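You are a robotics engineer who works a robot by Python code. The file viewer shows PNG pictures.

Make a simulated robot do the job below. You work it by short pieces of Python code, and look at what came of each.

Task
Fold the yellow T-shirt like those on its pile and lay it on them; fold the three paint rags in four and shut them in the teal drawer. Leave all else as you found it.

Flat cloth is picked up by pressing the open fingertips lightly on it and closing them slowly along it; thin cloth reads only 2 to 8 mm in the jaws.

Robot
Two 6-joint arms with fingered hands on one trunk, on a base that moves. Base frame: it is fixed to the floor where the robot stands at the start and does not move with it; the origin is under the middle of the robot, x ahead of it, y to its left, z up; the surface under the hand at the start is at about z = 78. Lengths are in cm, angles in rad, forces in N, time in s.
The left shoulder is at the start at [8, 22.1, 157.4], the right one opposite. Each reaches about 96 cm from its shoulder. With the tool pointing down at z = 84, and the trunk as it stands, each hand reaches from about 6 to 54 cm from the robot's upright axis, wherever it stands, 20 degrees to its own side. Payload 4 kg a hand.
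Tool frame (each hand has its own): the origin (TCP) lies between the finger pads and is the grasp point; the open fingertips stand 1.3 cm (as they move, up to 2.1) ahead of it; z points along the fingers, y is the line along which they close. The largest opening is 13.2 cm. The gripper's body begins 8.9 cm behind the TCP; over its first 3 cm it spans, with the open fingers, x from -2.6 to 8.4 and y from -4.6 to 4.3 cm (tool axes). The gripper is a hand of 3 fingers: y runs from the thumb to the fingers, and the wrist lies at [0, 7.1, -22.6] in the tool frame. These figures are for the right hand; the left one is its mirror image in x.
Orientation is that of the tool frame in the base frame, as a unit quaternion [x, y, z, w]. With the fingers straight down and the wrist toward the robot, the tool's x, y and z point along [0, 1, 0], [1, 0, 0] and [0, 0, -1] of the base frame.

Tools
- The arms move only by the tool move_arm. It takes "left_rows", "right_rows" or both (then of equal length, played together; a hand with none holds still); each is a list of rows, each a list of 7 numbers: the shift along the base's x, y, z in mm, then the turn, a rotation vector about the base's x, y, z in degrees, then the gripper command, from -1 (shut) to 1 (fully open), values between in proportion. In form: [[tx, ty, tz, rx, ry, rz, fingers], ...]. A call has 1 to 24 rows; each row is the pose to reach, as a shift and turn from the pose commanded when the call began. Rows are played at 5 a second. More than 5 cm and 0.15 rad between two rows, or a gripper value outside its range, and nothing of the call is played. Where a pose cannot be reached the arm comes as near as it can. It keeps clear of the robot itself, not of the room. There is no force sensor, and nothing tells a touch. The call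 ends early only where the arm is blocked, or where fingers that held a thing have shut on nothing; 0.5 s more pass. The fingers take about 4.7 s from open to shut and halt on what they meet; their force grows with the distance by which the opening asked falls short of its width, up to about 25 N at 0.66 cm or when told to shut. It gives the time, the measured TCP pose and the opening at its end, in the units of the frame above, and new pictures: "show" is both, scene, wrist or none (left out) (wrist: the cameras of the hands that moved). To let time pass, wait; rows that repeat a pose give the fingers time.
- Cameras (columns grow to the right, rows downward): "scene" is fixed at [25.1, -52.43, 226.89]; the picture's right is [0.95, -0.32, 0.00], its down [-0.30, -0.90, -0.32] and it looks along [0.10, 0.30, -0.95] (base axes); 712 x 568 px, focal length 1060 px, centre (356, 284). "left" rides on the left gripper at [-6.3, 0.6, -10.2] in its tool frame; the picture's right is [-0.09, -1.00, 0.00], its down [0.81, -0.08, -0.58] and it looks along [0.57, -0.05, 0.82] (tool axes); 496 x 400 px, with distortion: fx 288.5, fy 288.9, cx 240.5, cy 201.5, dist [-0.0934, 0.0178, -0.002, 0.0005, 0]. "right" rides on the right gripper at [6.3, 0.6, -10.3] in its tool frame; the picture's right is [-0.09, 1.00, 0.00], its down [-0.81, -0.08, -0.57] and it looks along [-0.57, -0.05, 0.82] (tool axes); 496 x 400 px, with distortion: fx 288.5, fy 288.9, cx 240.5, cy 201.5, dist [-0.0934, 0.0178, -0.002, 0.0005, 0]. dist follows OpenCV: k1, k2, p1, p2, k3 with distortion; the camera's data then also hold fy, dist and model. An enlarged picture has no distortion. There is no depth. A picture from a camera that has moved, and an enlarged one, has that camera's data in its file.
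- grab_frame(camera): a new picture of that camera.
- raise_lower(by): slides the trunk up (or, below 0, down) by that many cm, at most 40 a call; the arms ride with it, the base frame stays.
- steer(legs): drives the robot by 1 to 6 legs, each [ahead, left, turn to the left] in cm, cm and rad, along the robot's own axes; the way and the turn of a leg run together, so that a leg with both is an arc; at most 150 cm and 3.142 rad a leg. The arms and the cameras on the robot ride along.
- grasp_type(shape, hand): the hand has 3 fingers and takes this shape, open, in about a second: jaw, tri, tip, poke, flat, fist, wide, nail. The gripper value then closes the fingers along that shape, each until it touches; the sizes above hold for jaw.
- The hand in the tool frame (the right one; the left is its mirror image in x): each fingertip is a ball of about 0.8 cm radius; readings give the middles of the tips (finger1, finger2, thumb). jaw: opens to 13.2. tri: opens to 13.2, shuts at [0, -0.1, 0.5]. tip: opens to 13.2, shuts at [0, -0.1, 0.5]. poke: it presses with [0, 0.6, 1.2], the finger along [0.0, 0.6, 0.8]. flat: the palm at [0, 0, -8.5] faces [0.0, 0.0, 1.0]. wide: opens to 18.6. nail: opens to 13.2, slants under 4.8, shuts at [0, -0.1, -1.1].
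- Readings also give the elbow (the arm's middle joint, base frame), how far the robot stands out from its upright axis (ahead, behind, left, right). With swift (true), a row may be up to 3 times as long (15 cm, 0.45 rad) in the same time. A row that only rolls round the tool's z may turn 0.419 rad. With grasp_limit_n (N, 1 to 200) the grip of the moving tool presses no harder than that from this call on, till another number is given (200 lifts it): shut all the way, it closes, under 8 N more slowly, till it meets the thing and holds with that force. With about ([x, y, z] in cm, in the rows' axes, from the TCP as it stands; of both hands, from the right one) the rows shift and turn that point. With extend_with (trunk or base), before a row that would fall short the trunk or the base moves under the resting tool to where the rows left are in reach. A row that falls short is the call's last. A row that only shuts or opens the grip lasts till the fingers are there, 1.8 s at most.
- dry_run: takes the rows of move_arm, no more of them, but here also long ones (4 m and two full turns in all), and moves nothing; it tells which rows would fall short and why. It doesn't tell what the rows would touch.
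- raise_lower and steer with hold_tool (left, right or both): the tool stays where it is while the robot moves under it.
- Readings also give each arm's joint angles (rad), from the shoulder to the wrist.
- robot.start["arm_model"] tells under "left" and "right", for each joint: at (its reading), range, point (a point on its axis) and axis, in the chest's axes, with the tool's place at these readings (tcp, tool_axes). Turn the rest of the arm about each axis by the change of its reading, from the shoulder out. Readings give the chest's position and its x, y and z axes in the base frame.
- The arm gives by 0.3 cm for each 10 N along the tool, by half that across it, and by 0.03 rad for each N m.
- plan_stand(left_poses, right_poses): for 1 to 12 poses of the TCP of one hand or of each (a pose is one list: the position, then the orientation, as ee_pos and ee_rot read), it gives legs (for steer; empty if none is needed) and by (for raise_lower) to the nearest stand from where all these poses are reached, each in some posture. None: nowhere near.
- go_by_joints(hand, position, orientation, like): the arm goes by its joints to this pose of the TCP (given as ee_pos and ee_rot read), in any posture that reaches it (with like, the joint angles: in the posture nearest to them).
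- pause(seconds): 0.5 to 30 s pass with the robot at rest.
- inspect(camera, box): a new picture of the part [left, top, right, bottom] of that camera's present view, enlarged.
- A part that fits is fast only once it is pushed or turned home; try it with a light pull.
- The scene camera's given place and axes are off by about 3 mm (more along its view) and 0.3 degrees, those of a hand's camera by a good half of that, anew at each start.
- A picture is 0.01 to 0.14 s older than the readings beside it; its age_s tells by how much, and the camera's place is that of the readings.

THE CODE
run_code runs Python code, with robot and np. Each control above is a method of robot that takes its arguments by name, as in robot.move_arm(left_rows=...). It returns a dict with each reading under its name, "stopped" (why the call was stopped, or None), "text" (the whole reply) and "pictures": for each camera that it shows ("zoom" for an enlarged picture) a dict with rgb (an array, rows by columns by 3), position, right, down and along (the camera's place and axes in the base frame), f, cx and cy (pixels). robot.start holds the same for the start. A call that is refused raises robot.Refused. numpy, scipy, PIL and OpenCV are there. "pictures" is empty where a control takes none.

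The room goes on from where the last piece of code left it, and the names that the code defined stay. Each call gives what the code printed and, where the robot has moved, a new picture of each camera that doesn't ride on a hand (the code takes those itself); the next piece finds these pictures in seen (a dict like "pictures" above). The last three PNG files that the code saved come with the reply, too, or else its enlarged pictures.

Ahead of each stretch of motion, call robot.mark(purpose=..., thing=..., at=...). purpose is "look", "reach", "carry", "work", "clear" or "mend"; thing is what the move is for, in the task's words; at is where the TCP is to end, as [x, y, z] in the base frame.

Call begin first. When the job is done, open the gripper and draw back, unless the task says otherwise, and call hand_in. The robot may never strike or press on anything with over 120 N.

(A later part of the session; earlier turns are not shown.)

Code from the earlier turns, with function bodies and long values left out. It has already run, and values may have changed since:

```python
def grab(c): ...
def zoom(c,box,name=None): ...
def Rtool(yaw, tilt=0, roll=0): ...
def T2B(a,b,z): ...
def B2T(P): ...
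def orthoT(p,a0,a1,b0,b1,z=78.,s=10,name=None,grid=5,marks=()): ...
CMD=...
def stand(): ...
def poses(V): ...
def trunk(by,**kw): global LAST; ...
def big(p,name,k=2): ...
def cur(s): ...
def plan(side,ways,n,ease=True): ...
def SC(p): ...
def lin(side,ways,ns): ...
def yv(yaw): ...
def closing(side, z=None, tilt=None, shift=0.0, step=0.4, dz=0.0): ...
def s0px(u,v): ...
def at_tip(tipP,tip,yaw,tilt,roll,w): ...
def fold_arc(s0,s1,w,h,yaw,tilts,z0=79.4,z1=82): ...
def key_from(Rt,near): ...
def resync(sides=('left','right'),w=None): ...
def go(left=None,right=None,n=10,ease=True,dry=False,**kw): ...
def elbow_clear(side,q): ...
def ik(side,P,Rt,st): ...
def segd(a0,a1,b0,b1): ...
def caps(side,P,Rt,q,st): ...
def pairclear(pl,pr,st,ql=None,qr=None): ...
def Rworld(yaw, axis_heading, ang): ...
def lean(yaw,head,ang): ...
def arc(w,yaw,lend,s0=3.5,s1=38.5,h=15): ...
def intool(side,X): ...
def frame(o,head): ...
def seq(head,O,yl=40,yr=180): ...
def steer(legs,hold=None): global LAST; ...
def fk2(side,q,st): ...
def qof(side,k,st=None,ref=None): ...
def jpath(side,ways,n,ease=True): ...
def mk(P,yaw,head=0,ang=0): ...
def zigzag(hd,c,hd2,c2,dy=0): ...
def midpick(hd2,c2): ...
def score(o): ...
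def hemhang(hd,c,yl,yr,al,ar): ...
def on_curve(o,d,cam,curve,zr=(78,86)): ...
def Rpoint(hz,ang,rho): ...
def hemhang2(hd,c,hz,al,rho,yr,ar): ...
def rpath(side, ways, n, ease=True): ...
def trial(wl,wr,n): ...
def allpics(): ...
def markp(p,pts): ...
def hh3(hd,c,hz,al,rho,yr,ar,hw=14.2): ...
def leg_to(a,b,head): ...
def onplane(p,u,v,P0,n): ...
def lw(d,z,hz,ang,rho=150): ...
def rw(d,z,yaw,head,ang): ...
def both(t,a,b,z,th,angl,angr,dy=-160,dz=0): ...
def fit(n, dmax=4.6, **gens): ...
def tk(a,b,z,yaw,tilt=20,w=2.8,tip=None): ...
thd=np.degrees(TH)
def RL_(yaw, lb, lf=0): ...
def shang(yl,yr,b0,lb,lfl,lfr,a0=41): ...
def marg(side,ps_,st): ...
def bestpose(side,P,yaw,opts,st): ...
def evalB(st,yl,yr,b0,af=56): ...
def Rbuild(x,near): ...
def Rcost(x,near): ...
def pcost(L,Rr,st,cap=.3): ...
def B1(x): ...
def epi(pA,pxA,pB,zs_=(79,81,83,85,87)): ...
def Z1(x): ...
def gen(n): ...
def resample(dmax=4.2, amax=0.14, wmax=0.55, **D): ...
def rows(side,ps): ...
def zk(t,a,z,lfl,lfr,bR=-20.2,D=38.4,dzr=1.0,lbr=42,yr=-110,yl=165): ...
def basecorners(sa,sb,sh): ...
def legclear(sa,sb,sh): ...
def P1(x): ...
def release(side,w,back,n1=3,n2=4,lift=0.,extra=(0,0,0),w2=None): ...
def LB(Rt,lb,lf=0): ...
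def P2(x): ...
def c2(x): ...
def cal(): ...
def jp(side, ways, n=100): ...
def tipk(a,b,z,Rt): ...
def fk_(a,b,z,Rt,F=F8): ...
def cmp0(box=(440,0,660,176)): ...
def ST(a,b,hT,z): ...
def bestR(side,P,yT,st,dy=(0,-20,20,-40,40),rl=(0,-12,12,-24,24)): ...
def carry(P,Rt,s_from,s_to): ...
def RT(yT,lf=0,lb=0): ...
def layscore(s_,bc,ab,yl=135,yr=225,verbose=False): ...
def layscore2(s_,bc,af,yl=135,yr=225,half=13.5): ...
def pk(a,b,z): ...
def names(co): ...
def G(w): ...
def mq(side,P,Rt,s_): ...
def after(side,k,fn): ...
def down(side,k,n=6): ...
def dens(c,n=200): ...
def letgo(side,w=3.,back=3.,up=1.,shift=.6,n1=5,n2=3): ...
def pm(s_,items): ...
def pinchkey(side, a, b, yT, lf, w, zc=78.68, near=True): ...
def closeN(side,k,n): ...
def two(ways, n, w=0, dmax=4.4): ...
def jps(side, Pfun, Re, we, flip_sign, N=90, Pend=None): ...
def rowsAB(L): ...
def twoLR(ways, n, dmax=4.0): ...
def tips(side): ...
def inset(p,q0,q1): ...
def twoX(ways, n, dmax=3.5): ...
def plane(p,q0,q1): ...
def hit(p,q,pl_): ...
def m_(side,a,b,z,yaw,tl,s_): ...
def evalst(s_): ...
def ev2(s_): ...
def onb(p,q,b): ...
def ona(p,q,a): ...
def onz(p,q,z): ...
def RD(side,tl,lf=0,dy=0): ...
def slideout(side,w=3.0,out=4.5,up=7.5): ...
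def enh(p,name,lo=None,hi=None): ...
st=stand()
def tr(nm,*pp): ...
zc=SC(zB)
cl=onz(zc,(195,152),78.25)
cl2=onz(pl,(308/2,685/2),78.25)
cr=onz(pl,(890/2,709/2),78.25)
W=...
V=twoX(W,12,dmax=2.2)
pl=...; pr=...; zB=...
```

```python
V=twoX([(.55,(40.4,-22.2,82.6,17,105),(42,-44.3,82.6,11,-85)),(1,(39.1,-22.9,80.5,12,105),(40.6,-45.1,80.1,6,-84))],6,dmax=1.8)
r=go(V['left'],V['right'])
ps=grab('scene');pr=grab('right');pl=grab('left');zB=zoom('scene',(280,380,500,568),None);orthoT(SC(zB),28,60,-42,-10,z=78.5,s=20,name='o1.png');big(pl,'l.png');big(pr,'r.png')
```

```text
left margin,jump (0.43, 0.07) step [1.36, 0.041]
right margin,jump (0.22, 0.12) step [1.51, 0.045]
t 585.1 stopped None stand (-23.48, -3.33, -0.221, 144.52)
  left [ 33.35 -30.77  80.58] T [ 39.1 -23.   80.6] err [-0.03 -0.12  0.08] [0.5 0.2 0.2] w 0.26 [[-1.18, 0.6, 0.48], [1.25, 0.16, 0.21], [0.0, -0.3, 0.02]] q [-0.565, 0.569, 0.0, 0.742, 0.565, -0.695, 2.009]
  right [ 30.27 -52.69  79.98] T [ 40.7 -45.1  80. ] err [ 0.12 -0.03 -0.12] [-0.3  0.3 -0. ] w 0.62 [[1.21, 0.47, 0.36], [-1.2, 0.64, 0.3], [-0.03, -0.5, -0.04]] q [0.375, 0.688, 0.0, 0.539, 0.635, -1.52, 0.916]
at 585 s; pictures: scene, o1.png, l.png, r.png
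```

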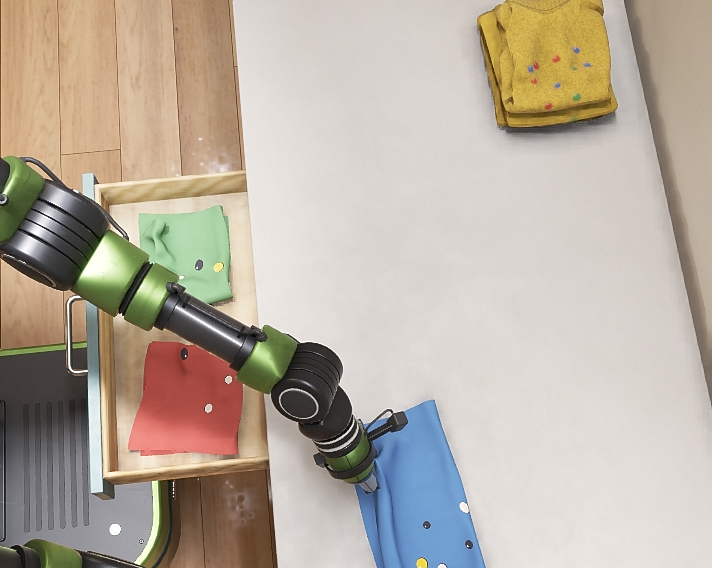

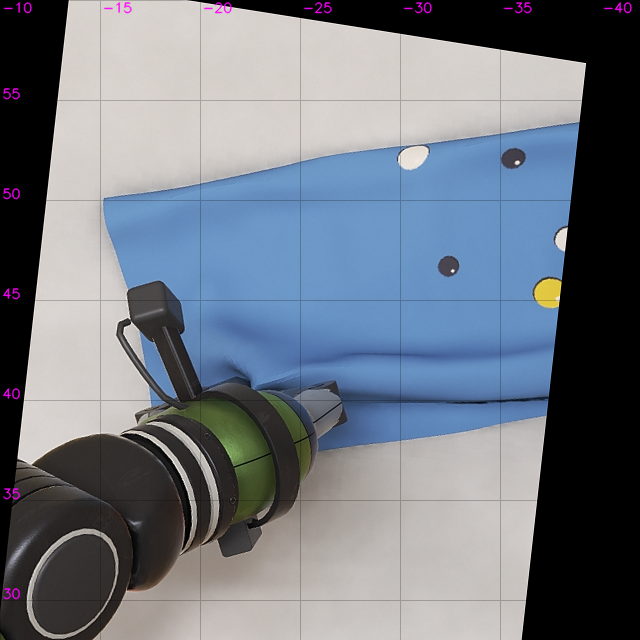

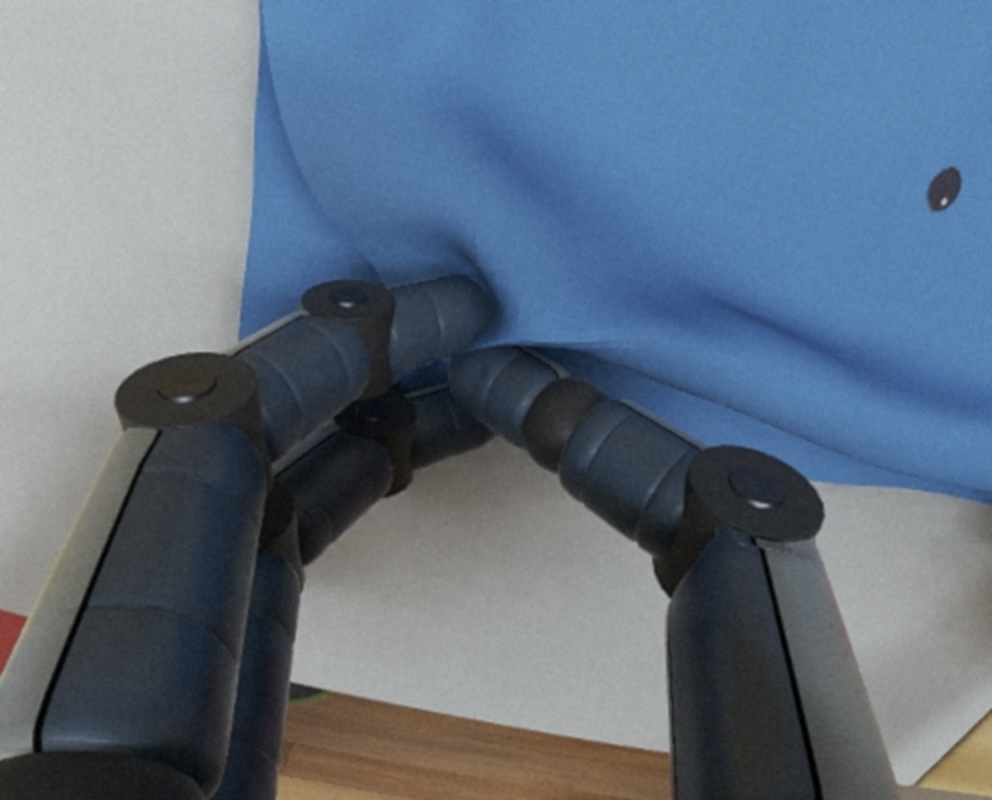

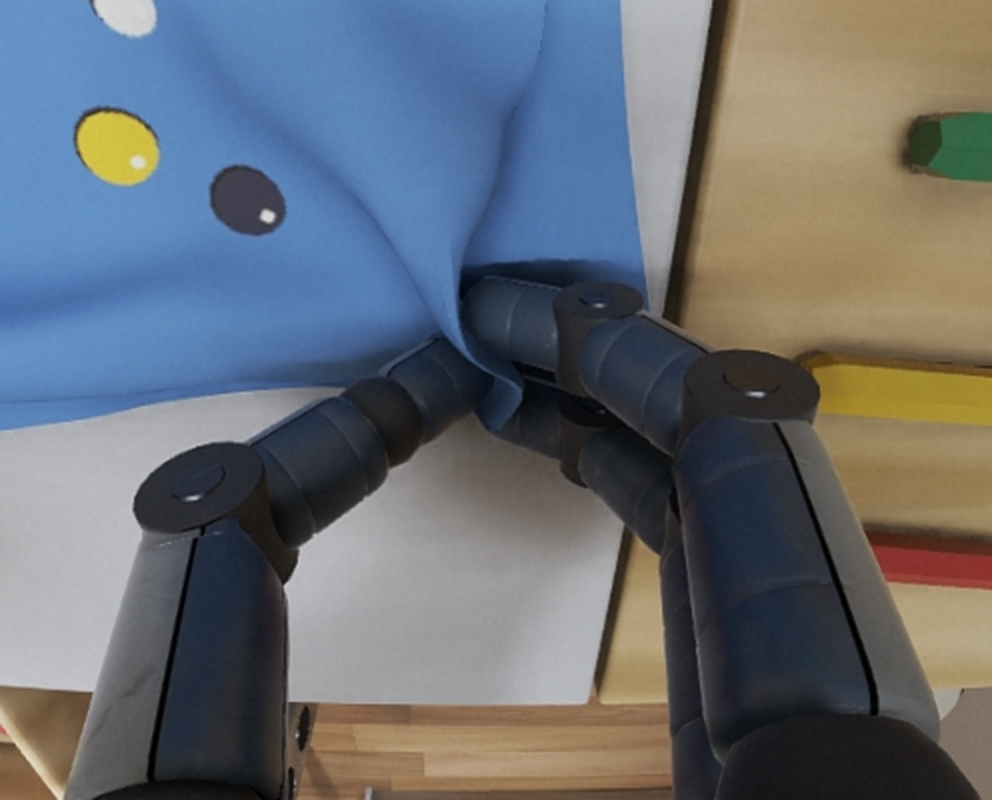

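```python
robot.mark(purpose='clear',thing='blue paint rag',at=list(map(float,T2B(40,-45.6,85))))
r=go(letgo('left',w=3.0,back=3.5,up=1.5,shift=.6),letgo('right',w=3.0,back=3.5,up=1.5,shift=.5))
ps=grab('scene');pr=grab('right');pl=grab('left');zB=zoom('scene',(280,380,500,568),None);orthoT(SC(zB),28,60,-42,-10,z=78.5,s=20,name='o1.png');big(pl,'l.png');big(pr,'r.png')
```

```text
left margin,jump (0.43, 0.11) step [1.66, 0.0]
right margin,jump (0.19, 0.16) step [1.66, 0.0]
t 587.2 stopped None stand (-23.48, -3.33, -0.221, 144.52)
  left [ 32.55 -29.96  85.5 ] T [ 38.1 -22.4  85.5] err [-0.09 -0.07  0.08] [0.4 0.2 0.2] w 2.9 [[-1.23, 2.35, 0.53], [1.19, 2.37, 0.48], [0.02, -2.31, 0.42]] q [-0.565, 0.469, 0.0, 1.056, 0.463, -0.88, 2.155]
  right [ 29.84 -53.09  85.  ] T [ 40.4 -45.6  85. ] err [ 0.1  -0.01 -0.08] [-0.3  0.3 -0.1] w 2.95 [[1.24, 2.34, 0.47], [-1.23, 2.33, 0.58], [-0.01, -2.35, 0.39]] q [0.386, 0.586, 0.0, 0.874, 0.639, -1.714, 1.049]
at 587 s; pictures: scene, o1.png, l.png, r.png
```

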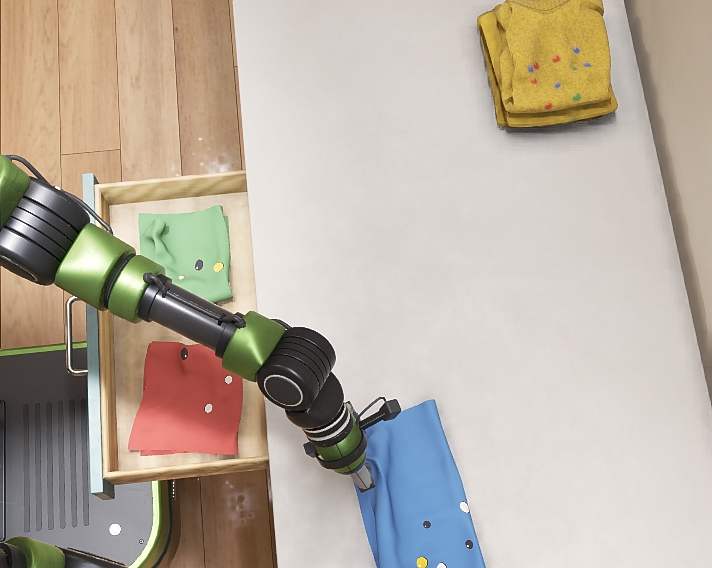

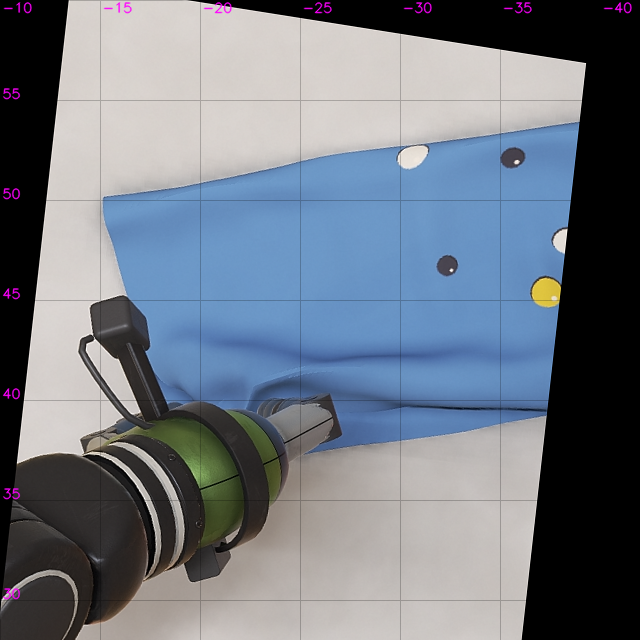

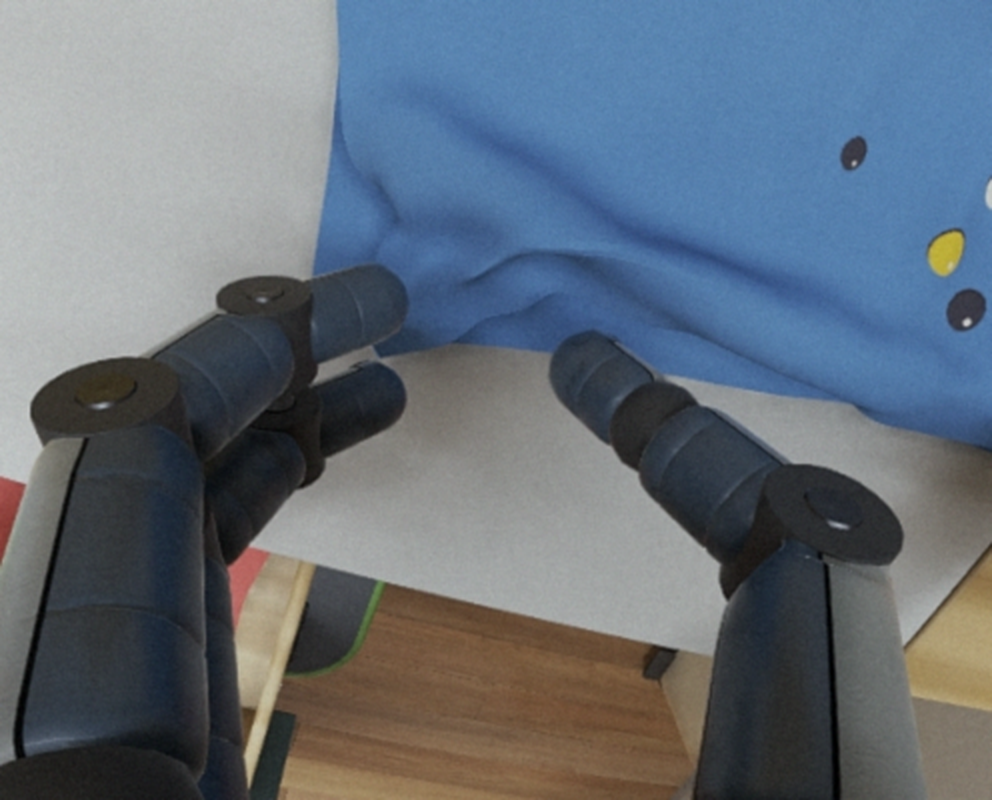

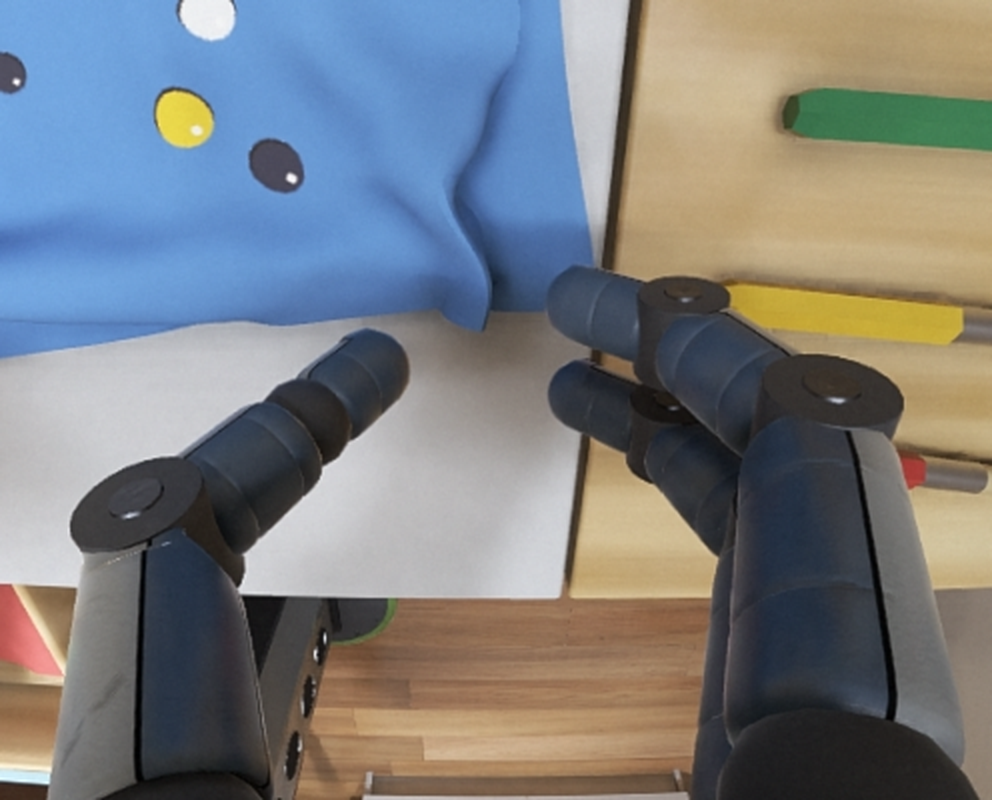

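```python
print([(ch,mq('right',T2B(45.6,-32.2,79.0),Rtool(-81+thd,1.5,0),(*st[:3],ch))[0]) for ch in(134,136,138)])
wl=[(.4,T2B(38,-5,93),RT(100,18),3.2),(1,T2B(34,27,97),RT(95,25),3.2)]
wr=[(1,T2B(44.2,-32.6,92.5),RT(-81,6),4.6)]
V=resample(left=rpath('left',wl,80,ease=False),right=rpath('right',wr,80,ease=False));print(len(V['left']),pairclear(poses(V['left']),poses(V['right']),st))
robot.mark(purpose='reach',thing='blue paint rag: its middle',at=list(map(float,T2B(45.6,-32.2,79.2))))
r=go(V['left'],V['right'])
prB=grab('right');ps=grab('scene')
r=trunk(-8);cal()
pr=grab('right');orthoT(prB,30,58,-54,-10,z=78.5,s=20,name='o1.png');big(pr,'r.png')
```

```text
[(134, 0.33), (136, 0.34), (138, 0.19)]
14 ((13.5, 0, 'f2', 'f2'), 0.21, 0.23)
left margin,jump (0.21, 0.15) step [3.97, 0.029]
right margin,jump (0.23, 0.03) step [1.3, 0.004]
t 591.2 stopped None stand (-23.48, -3.33, -0.221, 144.52)
  left [38.82 19.1  97.13] T [33.9 26.9 97.1] err [-0.12 -0.11  0.13] [0.1 0.3 0.2] w 3.06 [[-1.1, 2.35, 0.54], [1.35, 2.4, 0.5], [0.04, -2.56, 0.46]] q [0.494, 0.159, 0.0, 1.799, 0.86, -1.798, 1.292]
  right [ 36.4  -41.22  92.5 ] T [ 44.3 -32.6  92.5] err [ 0.09 -0.02  0.  ] [-0.1  0.3 -0.3] w 4.4 [[1.18, 3.03, 0.48], [-1.18, 2.98, 0.49], [0.11, -3.12, 0.46]] q [0.152, 0.578, 0.0, 1.107, 0.688, -1.777, 1.335]
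t 592.6 stopped None stand (-23.48, -3.33, -0.221, 136.49)
  left [38.86 19.11 89.14] T [33.9 26.9 89.1] err [-0.08 -0.1   0.14] [0.1 0.3 0.2] w 3.06 [[-1.1, 2.35, 0.54], [1.35, 2.4, 0.5], [0.04, -2.56, 0.46]] q [0.494, 0.161, 0.0, 1.801, 0.862, -1.798, 1.292]
  right [ 36.42 -41.23  84.57] T [ 44.3 -32.6  84.6] err [ 0.11 -0.03  0.07] [-0.1  0.2 -0.3] w 4.4 [[1.18, 3.03, 0.48], [-1.18, 2.98, 0.49], [0.11, -3.12, 0.46]] q [0.152, 0.576, 0.0, 1.112, 0.688, -1.778, 1.337]
at 593 s; pictures: scene, o1.png, r.png
```

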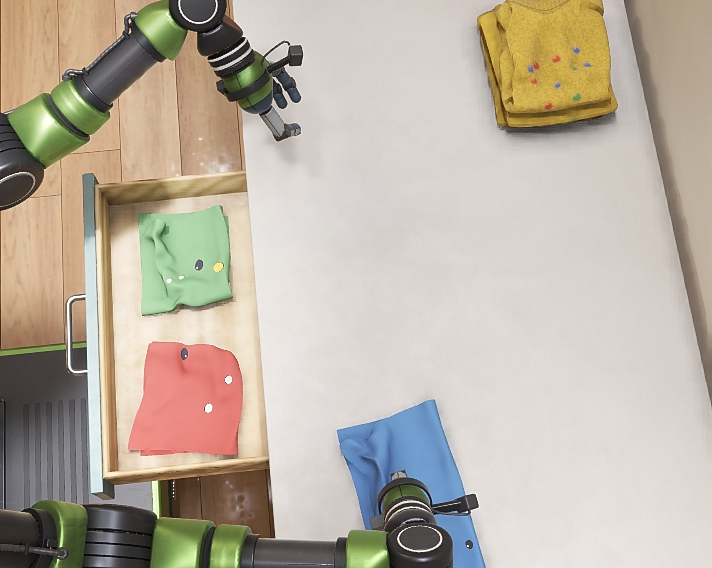

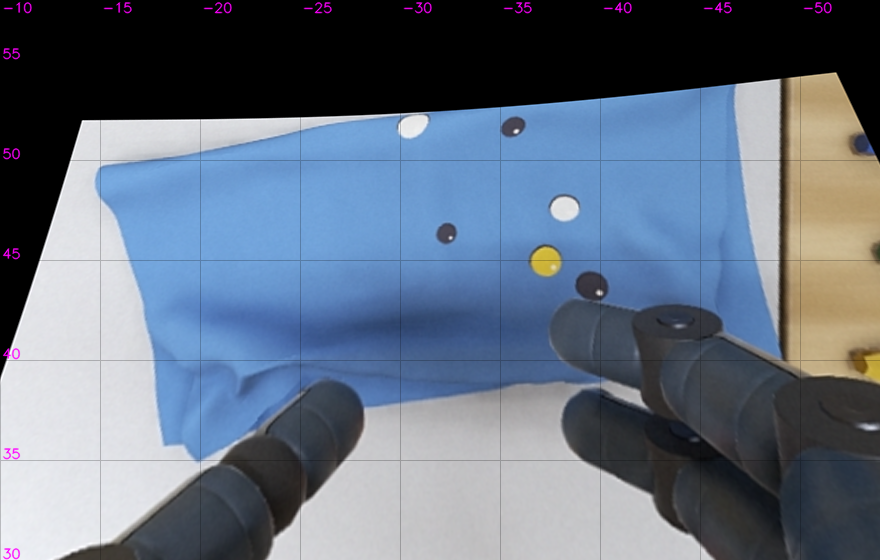

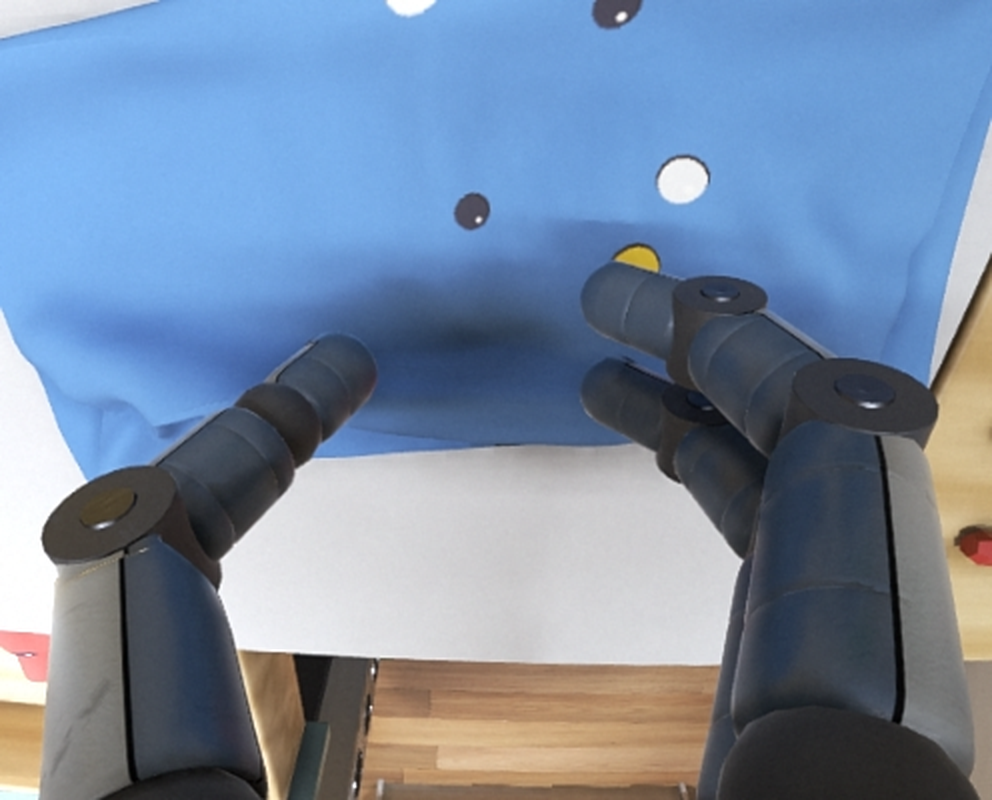

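```python
kB=[*T2B(45.3,-32.05,79.17),-81.5+thd,1.5,0,4.6]
r=go(right=down('right',kB,5))
print([B2T(t).round(2).tolist() for t in tips('right')])
r=go(right=closing('right',dz=-.2))
ps=grab('scene');pr=grab('right');big(pr,'r.png');orthoT(pr,30,58,-54,-10,z=78.3,s=20,name='o1.png');orthoT(SC(ps),30,58,-42,-10,z=78.3,s=20,name='o2.png')
```

```text
right margin,jump (0.24, 0.15) step [1.51, 0.056]
t 594.2 stopped None stand (-23.49, -3.33, -0.221, 136.53)
  left [38.75 19.19 89.09] T [33.8 26.9 89.1] err [-0.11  0.08 -0.05] [0.  0.4 0.1] w 3.06 [[-1.1, 2.35, 0.54], [1.35, 2.4, 0.5], [0.04, -2.56, 0.46]] q [0.494, 0.161, 0.0, 1.796, 0.86, -1.796, 1.288]
  right [ 37.47 -40.88  79.53] T [ 45.3 -32.   79.5] err [-0.03  0.02  0.36] [ 0.   0.1 -0.1] w 4.53 [[1.18, 3.03, 0.48], [-1.18, 2.98, 0.49], [0.02, -3.1, 0.33]] q [0.127, 0.737, 0.0, 0.682, 0.644, -1.623, 1.257]
[[46.87, -34.87, 79.13], [44.53, -35.17, 79.12], [44.83, -28.98, 79.12]]
right margin,jump (0.34, 0.01) step [0.03, 0.0]
t 597.9 stopped None stand (-23.48, -3.33, -0.221, 136.52)
  left [38.79 19.16 89.09] T [33.9 26.9 89.1] err [-0.07  0.05 -0.05] [0.1 0.3 0.2] w 3.06 [[-1.1, 2.35, 0.54], [1.35, 2.4, 0.5], [0.04, -2.56, 0.46]] q [0.494, 0.159, 0.0, 1.798, 0.86, -1.796, 1.29]
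  right [ 37.53 -40.95  79.2 ] T [ 45.3 -32.1  79.2] err [ 0.03 -0.05  0.23] [-0.6  0.1 -0.2] w 1.28 [[1.21, 0.93, 0.16], [-1.17, 0.83, 0.2], [0.03, -0.72, 0.04]] q [0.124, 0.735, 0.0, 0.679, 0.634, -1.613, 1.255]
at 598 s; pictures: scene, r.png, o1.png, o2.png
```

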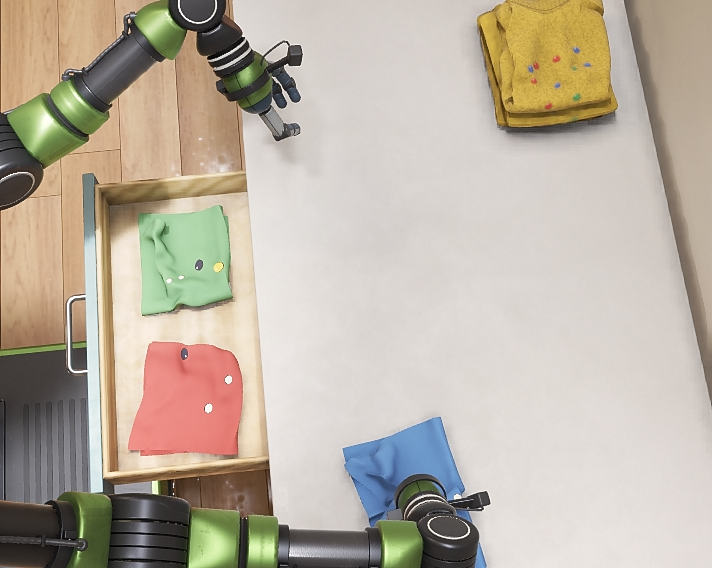

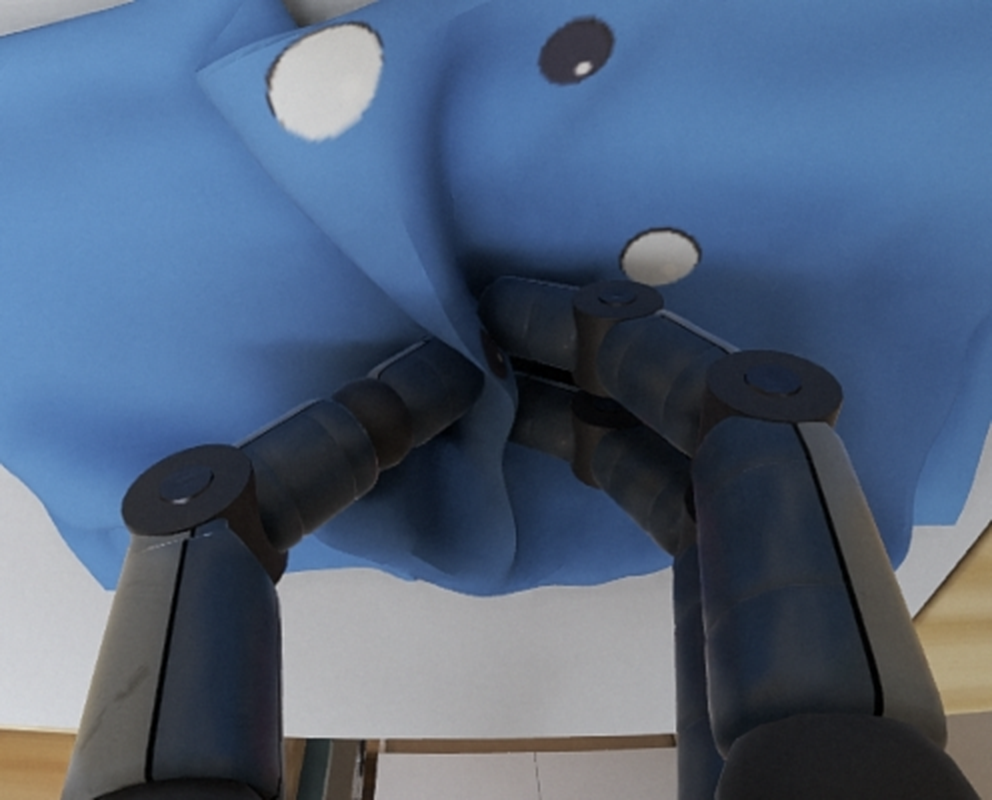

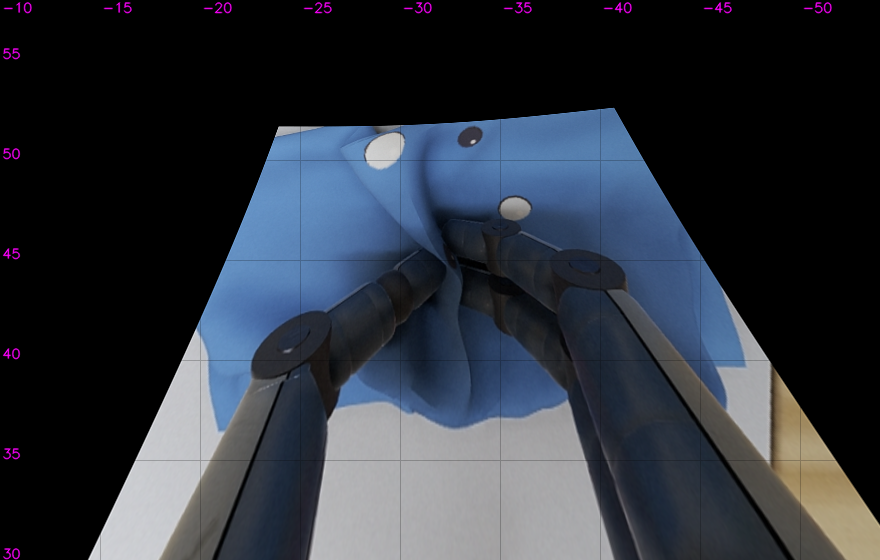

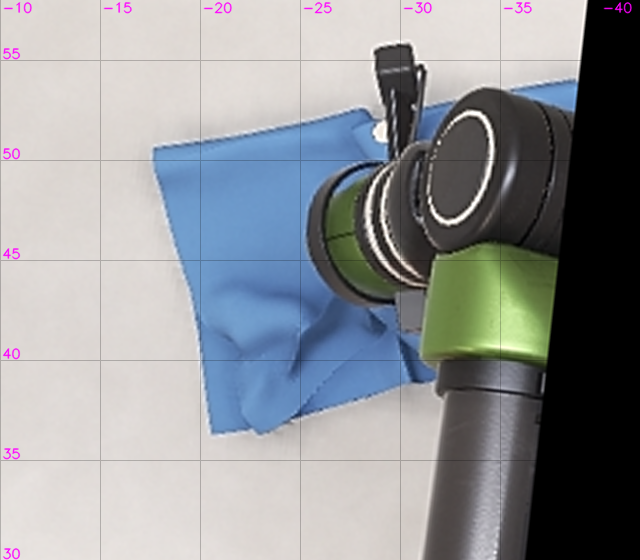

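```python
robot.mark(purpose='work',thing='blue paint rag: second fold',at=list(map(float,T2B(44,-31.5,96.5))))
r=trunk(7);cal()
V=fit(6,dmax=2.8,right=lambda n:rpath('right',[(1,T2B(43.8,-31.5,96.7),RT(-87,4,-3),0)],n))
r=go(right=V['right'])
ps=grab('scene');pr=grab('right');big(pr,'r.png');zB=zoom('scene',(320,400,530,568),'z1.png')
```

```text
t 599.5 stopped None stand (-23.48, -3.33, -0.221, 143.51)
  left [38.81 19.08 96.08] T [33.9 26.9 96.1] err [-0.05 -0.03 -0.06] [0.1 0.3 0.2] w 3.06 [[-1.1, 2.35, 0.54], [1.35, 2.4, 0.5], [0.04, -2.56, 0.46]] q [0.494, 0.159, 0.0, 1.799, 0.86, -1.798, 1.29]
  right [ 37.51 -40.91  85.82] T [ 45.3 -32.1  85.8] err [ 0.01 -0.01 -0.15] [-0.4  0.2 -0.2] w 1.08 [[1.2, 0.78, 0.27], [-1.16, 0.81, 0.32], [0.02, -0.61, -0.04]] q [0.124, 0.735, 0.0, 0.668, 0.634, -1.606, 1.251]
right margin,jump (0.17, 0.17) step [2.44, 0.027]
t 601.2 stopped None stand (-23.48, -3.33, -0.221, 143.52)
  left [38.81 19.12 96.08] T [33.9 26.9 96.1] err [0.   0.04 0.  ] [0.1 0.3 0.2] w 3.06 [[-1.1, 2.35, 0.54], [1.35, 2.4, 0.5], [0.04, -2.56, 0.46]] q [0.494, 0.159, 0.0, 1.799, 0.86, -1.798, 1.29]
  right [ 36.04 -40.02  96.75] T [ 43.7 -31.5  96.8] err [-0.11  0.02  0.05] [-0.1  0.3  0.1] w 1.06 [[1.2, 0.78, 0.27], [-1.16, 0.81, 0.32], [0.02, -0.61, -0.04]] q [0.115, 0.567, 0.0, 1.288, 0.668, -1.85, 1.564]
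at 602 s; pictures: scene, r.png, z1.png
```

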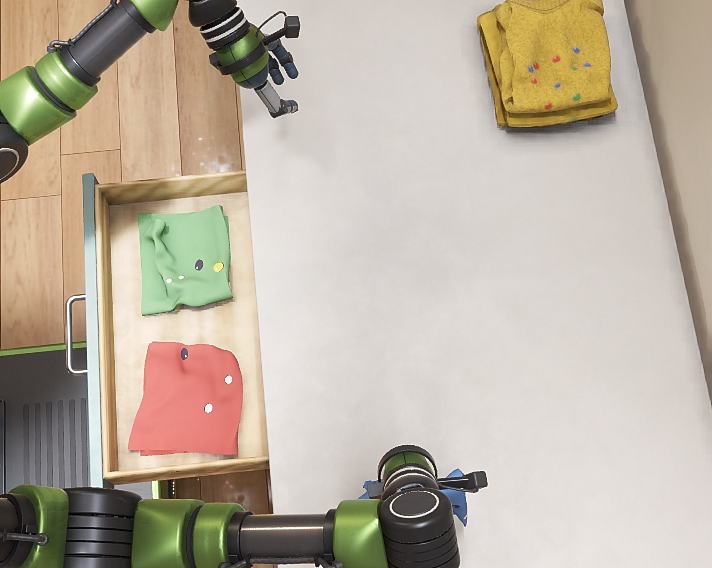

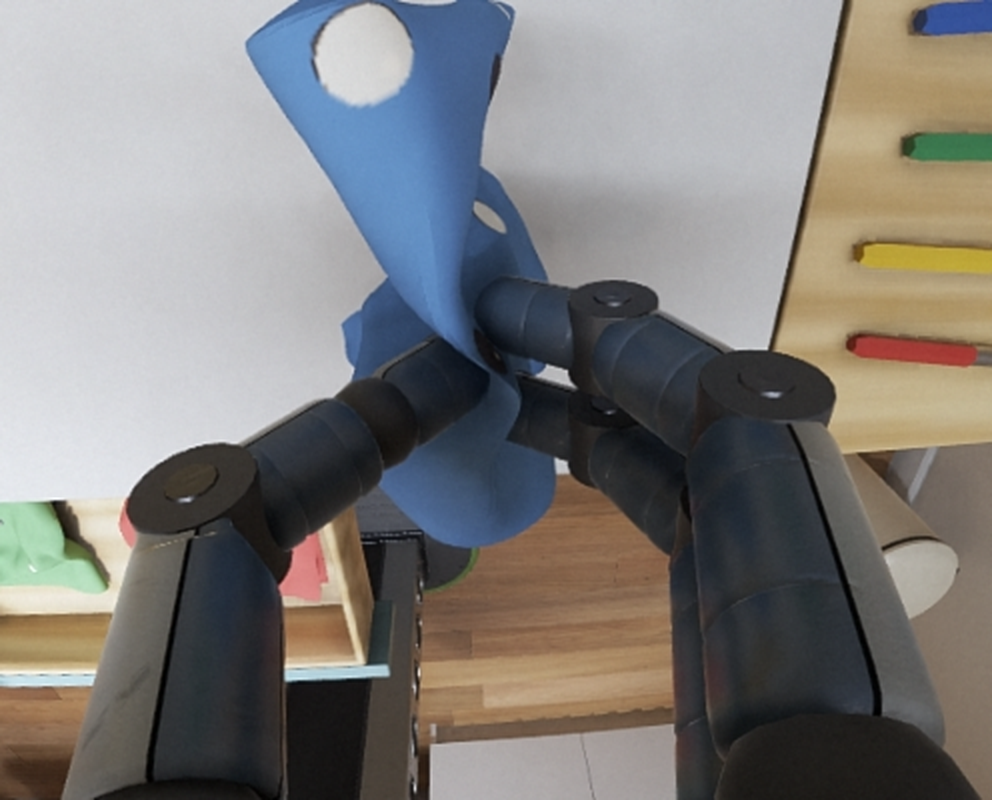

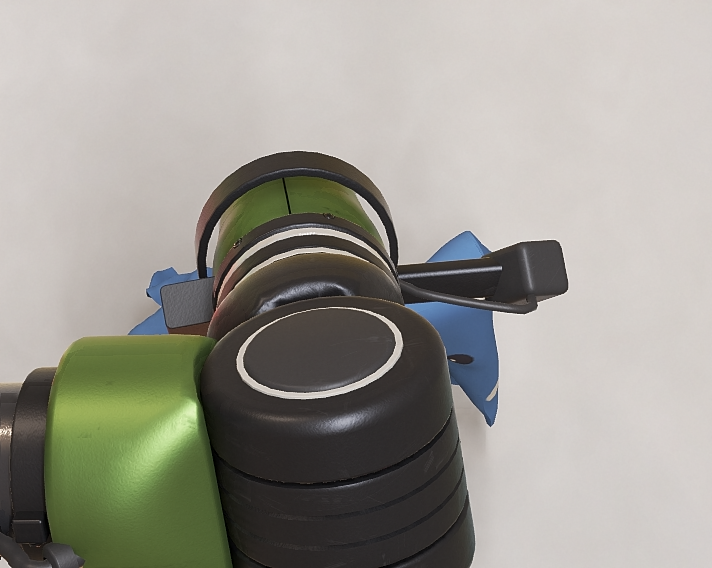

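```python
st=stand()
wB=[(.2,T2B(30,-29.5,96.3),RD('right',8,11,-4),0),(.38,T2B(18,-27.7,95.2),RD('right',12,12,-5),0),(.53,T2B(14.5,-26.8,86),RD('right',14,4,-2),0),(.66,T2B(14.3,-21,81.2),RD('right',20),0),(.8,T2B(14.3,-13,77.4),RD('right',31),0),(.92,T2B(14.3,-6.5,74.7),RD('right',41),0),(1,T2B(14.3,-2.4,73.3),RD('right',45),0)]
VB=resample(dmax=2.9,right=rpath('right',wB,120,ease=False))['right'];print(len(VB))
pc=pairclear([(CMD['left']['P'],CMD['left']['R'],0)]*len(VB),poses(VB),st);print(pc)
go(right=VB,dry=True)
if len(VB)<=24 and pc[0][0]>4:
    robot.mark(purpose='carry',thing='blue paint rag: into the teal drawer',at=list(map(float,T2B(14.3,-2.4,73.3))))
    r=go(right=VB)
    ps=grab('scene');pr=grab('right');big(pr,'r.png');zG=zoom('scene',(80,300,300,490),'z1.png')
```

```text
24
((12.2, 23, 'up', 'wr'), 0.21, 0.15)
right margin,jump (0.15, 0.21) step [2.79, 0.069]
ok
right margin,jump (0.15, 0.21) step [2.79, 0.069]
t 608.7 stopped None stand (-23.48, -3.33, -0.221, 143.52)
  left [38.79 19.14 96.08] T [33.9 26.9 96.1] err [-0.02  0.06  0.  ] [0.1 0.3 0.2] w 3.06 [[-1.1, 2.35, 0.54], [1.35, 2.4, 0.5], [0.04, -2.56, 0.46]] q [0.492, 0.159, 0.0, 1.798, 0.86, -1.796, 1.29]
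  right [13.31 -5.3  73.36] T [14.1 -2.4 73.4] err [-0.16  0.07  0.06] [-0.3  0.3 -0.1] w 1.03 [[1.2, 0.78, 0.27], [-1.18, 0.68, 0.33], [0.02, -0.61, -0.04]] q [-0.944, 0.393, 0.0, 0.806, -0.054, -1.274, 2.529]
at 609 s; pictures: scene, r.png, z1.png
```

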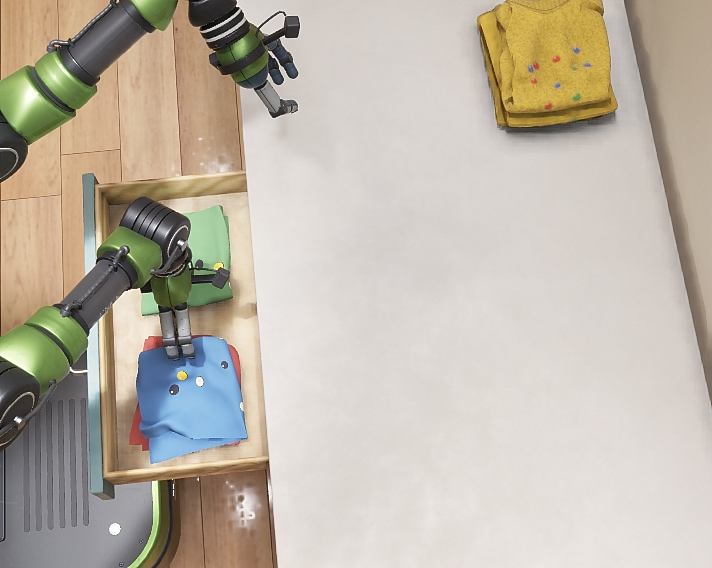

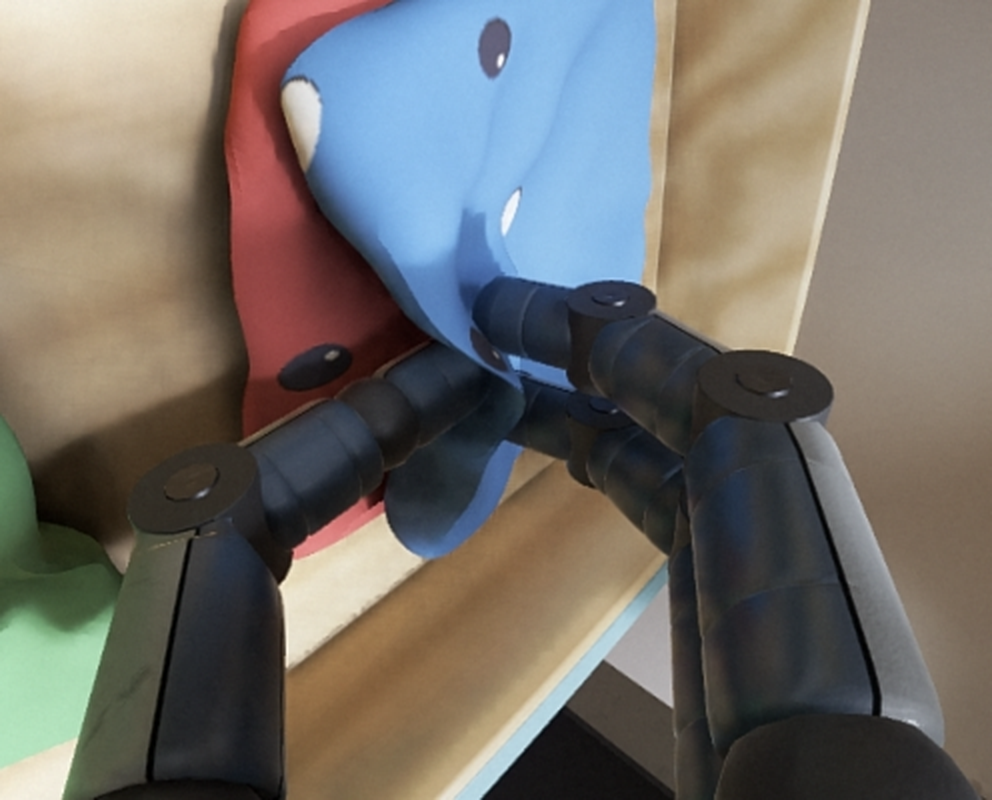

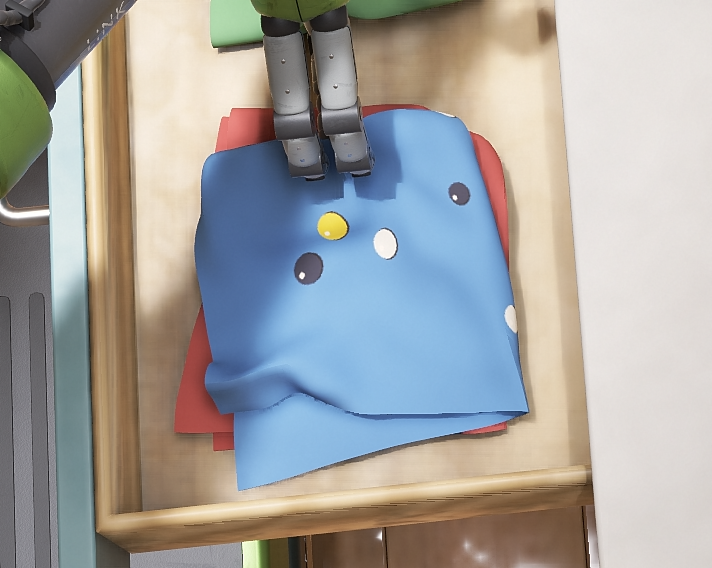

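```python
robot.mark(purpose='clear',thing='blue paint rag',at=list(map(float,T2B(14.3,1.2,81))))
k=np.array(cur('right'),float);k1=k.copy();k1[6]=3.0;k1[2]+=.3;d=yv(thd+90);k1[:3]+=d*.4
k2=k1.copy();k2[:3]+=d*3.0+[0,0,1.3];k3=k1.copy();k3[:3]+=d*3.4+[0,0,7.5];k3[4]-=15
r=go(right=np.vstack([lin('right',[k1],[5]),after('right',k1,lambda:plan('right',[(.45,k2),(1,k3)],6))]))
ps=grab('scene');pr=grab('right');big(pr,'r.png');zG=zoom('scene',(80,300,300,490),'z1.png');zRr=zoom('right',(130,0,370,200),'z2.png')
```

```text
right margin,jump (0.4, 0.27) step [2.77, 0.129]
t 611.9 stopped None stand (-23.48, -3.33, -0.221, 143.52)
  left [38.85 19.23 96.05] T [33.9 27.  96. ] err [ 0.04  0.15 -0.03] [0.  0.4 0.1] w 3.06 [[-1.1, 2.35, 0.54], [1.35, 2.4, 0.5], [0.04, -2.56, 0.46]] q [0.494, 0.161, 0.0, 1.796, 0.86, -1.796, 1.29]
  right [14.19 -1.57 81.14] T [14.2  1.5 81.1] err [-0.08  0.08  0.04] [-0.4  0.2  0. ] w 2.95 [[1.27, 2.29, 0.58], [-1.19, 2.29, 0.51], [0.01, -2.34, 0.44]] q [-0.92, 0.239, 0.0, 1.333, 0.105, -1.442, 2.477]
at 612 s; pictures: scene, r.png, z1.png, z2.png
```

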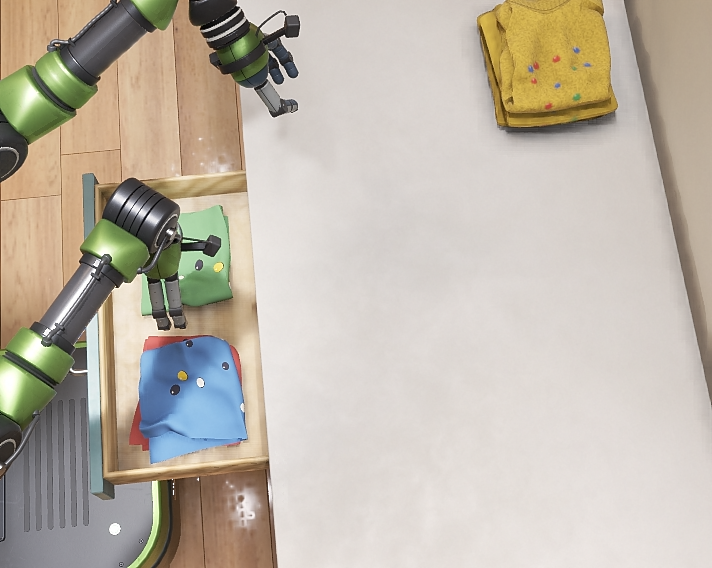

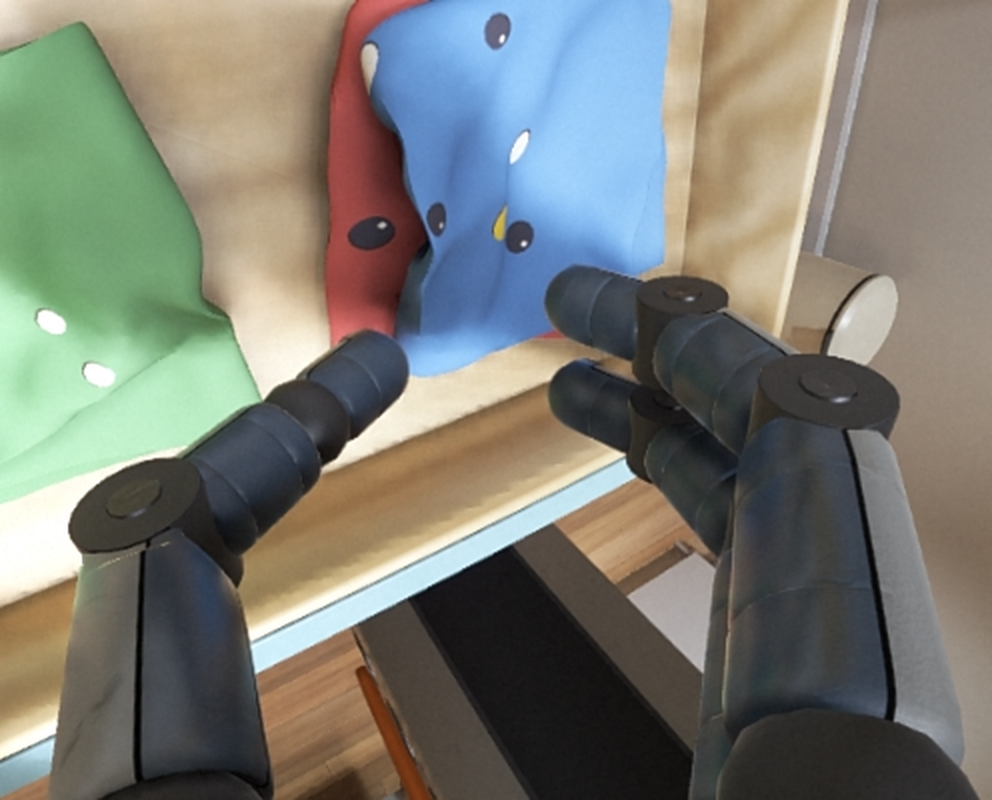

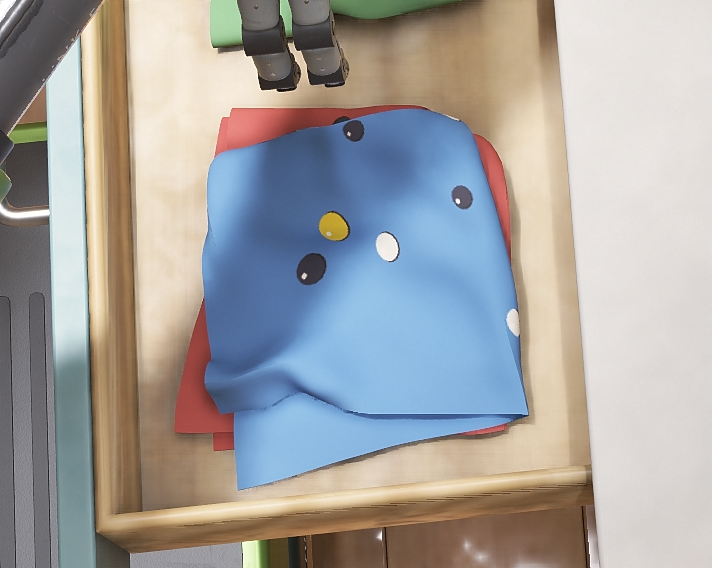

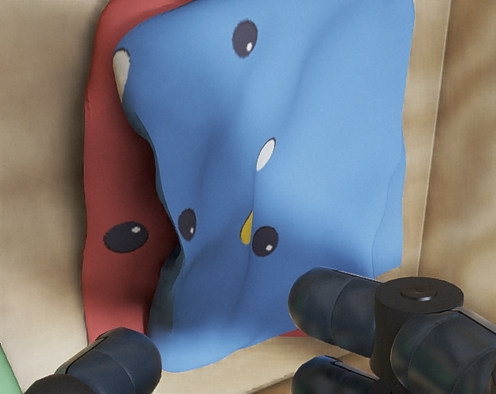

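```python
zc=SC(zG)
tr('fold dark dot',(zc,(353,131)),(zRr,(187,224)))
tr('far dark dot',(zc,(461,197)),(zRr,(245,38)))
tr('yellow',(zc,(334,226)),(zRr,(249,226)))
tr('white',(zc,(387,247)),(zRr,(266,154)))
tr('dark2',(zc,(311,269)),(zRr,(265,241)))
tr('corner white',(zc,(449,116)),(zRr,(121,72)))
orthoT(SC(grab('scene')),0,28,-24,28,z=70,s=18,name='o1.png')
```

```text
fold dark dot [15.04 -1.59 73.37] [0.15 0.15]
far dark dot [20.03 -5.25 71.88] [0.14 0.14]
yellow [13.4  -5.66 70.67] [0.17 0.17]
white [15.94 -6.96 70.23] [0.16 0.16]
dark2 [11.91 -7.38 69.16] [0.15 0.15]
corner white [19.62 -0.86 71.49] [0.21 0.21]
at 612 s; pictures: o1.png
```

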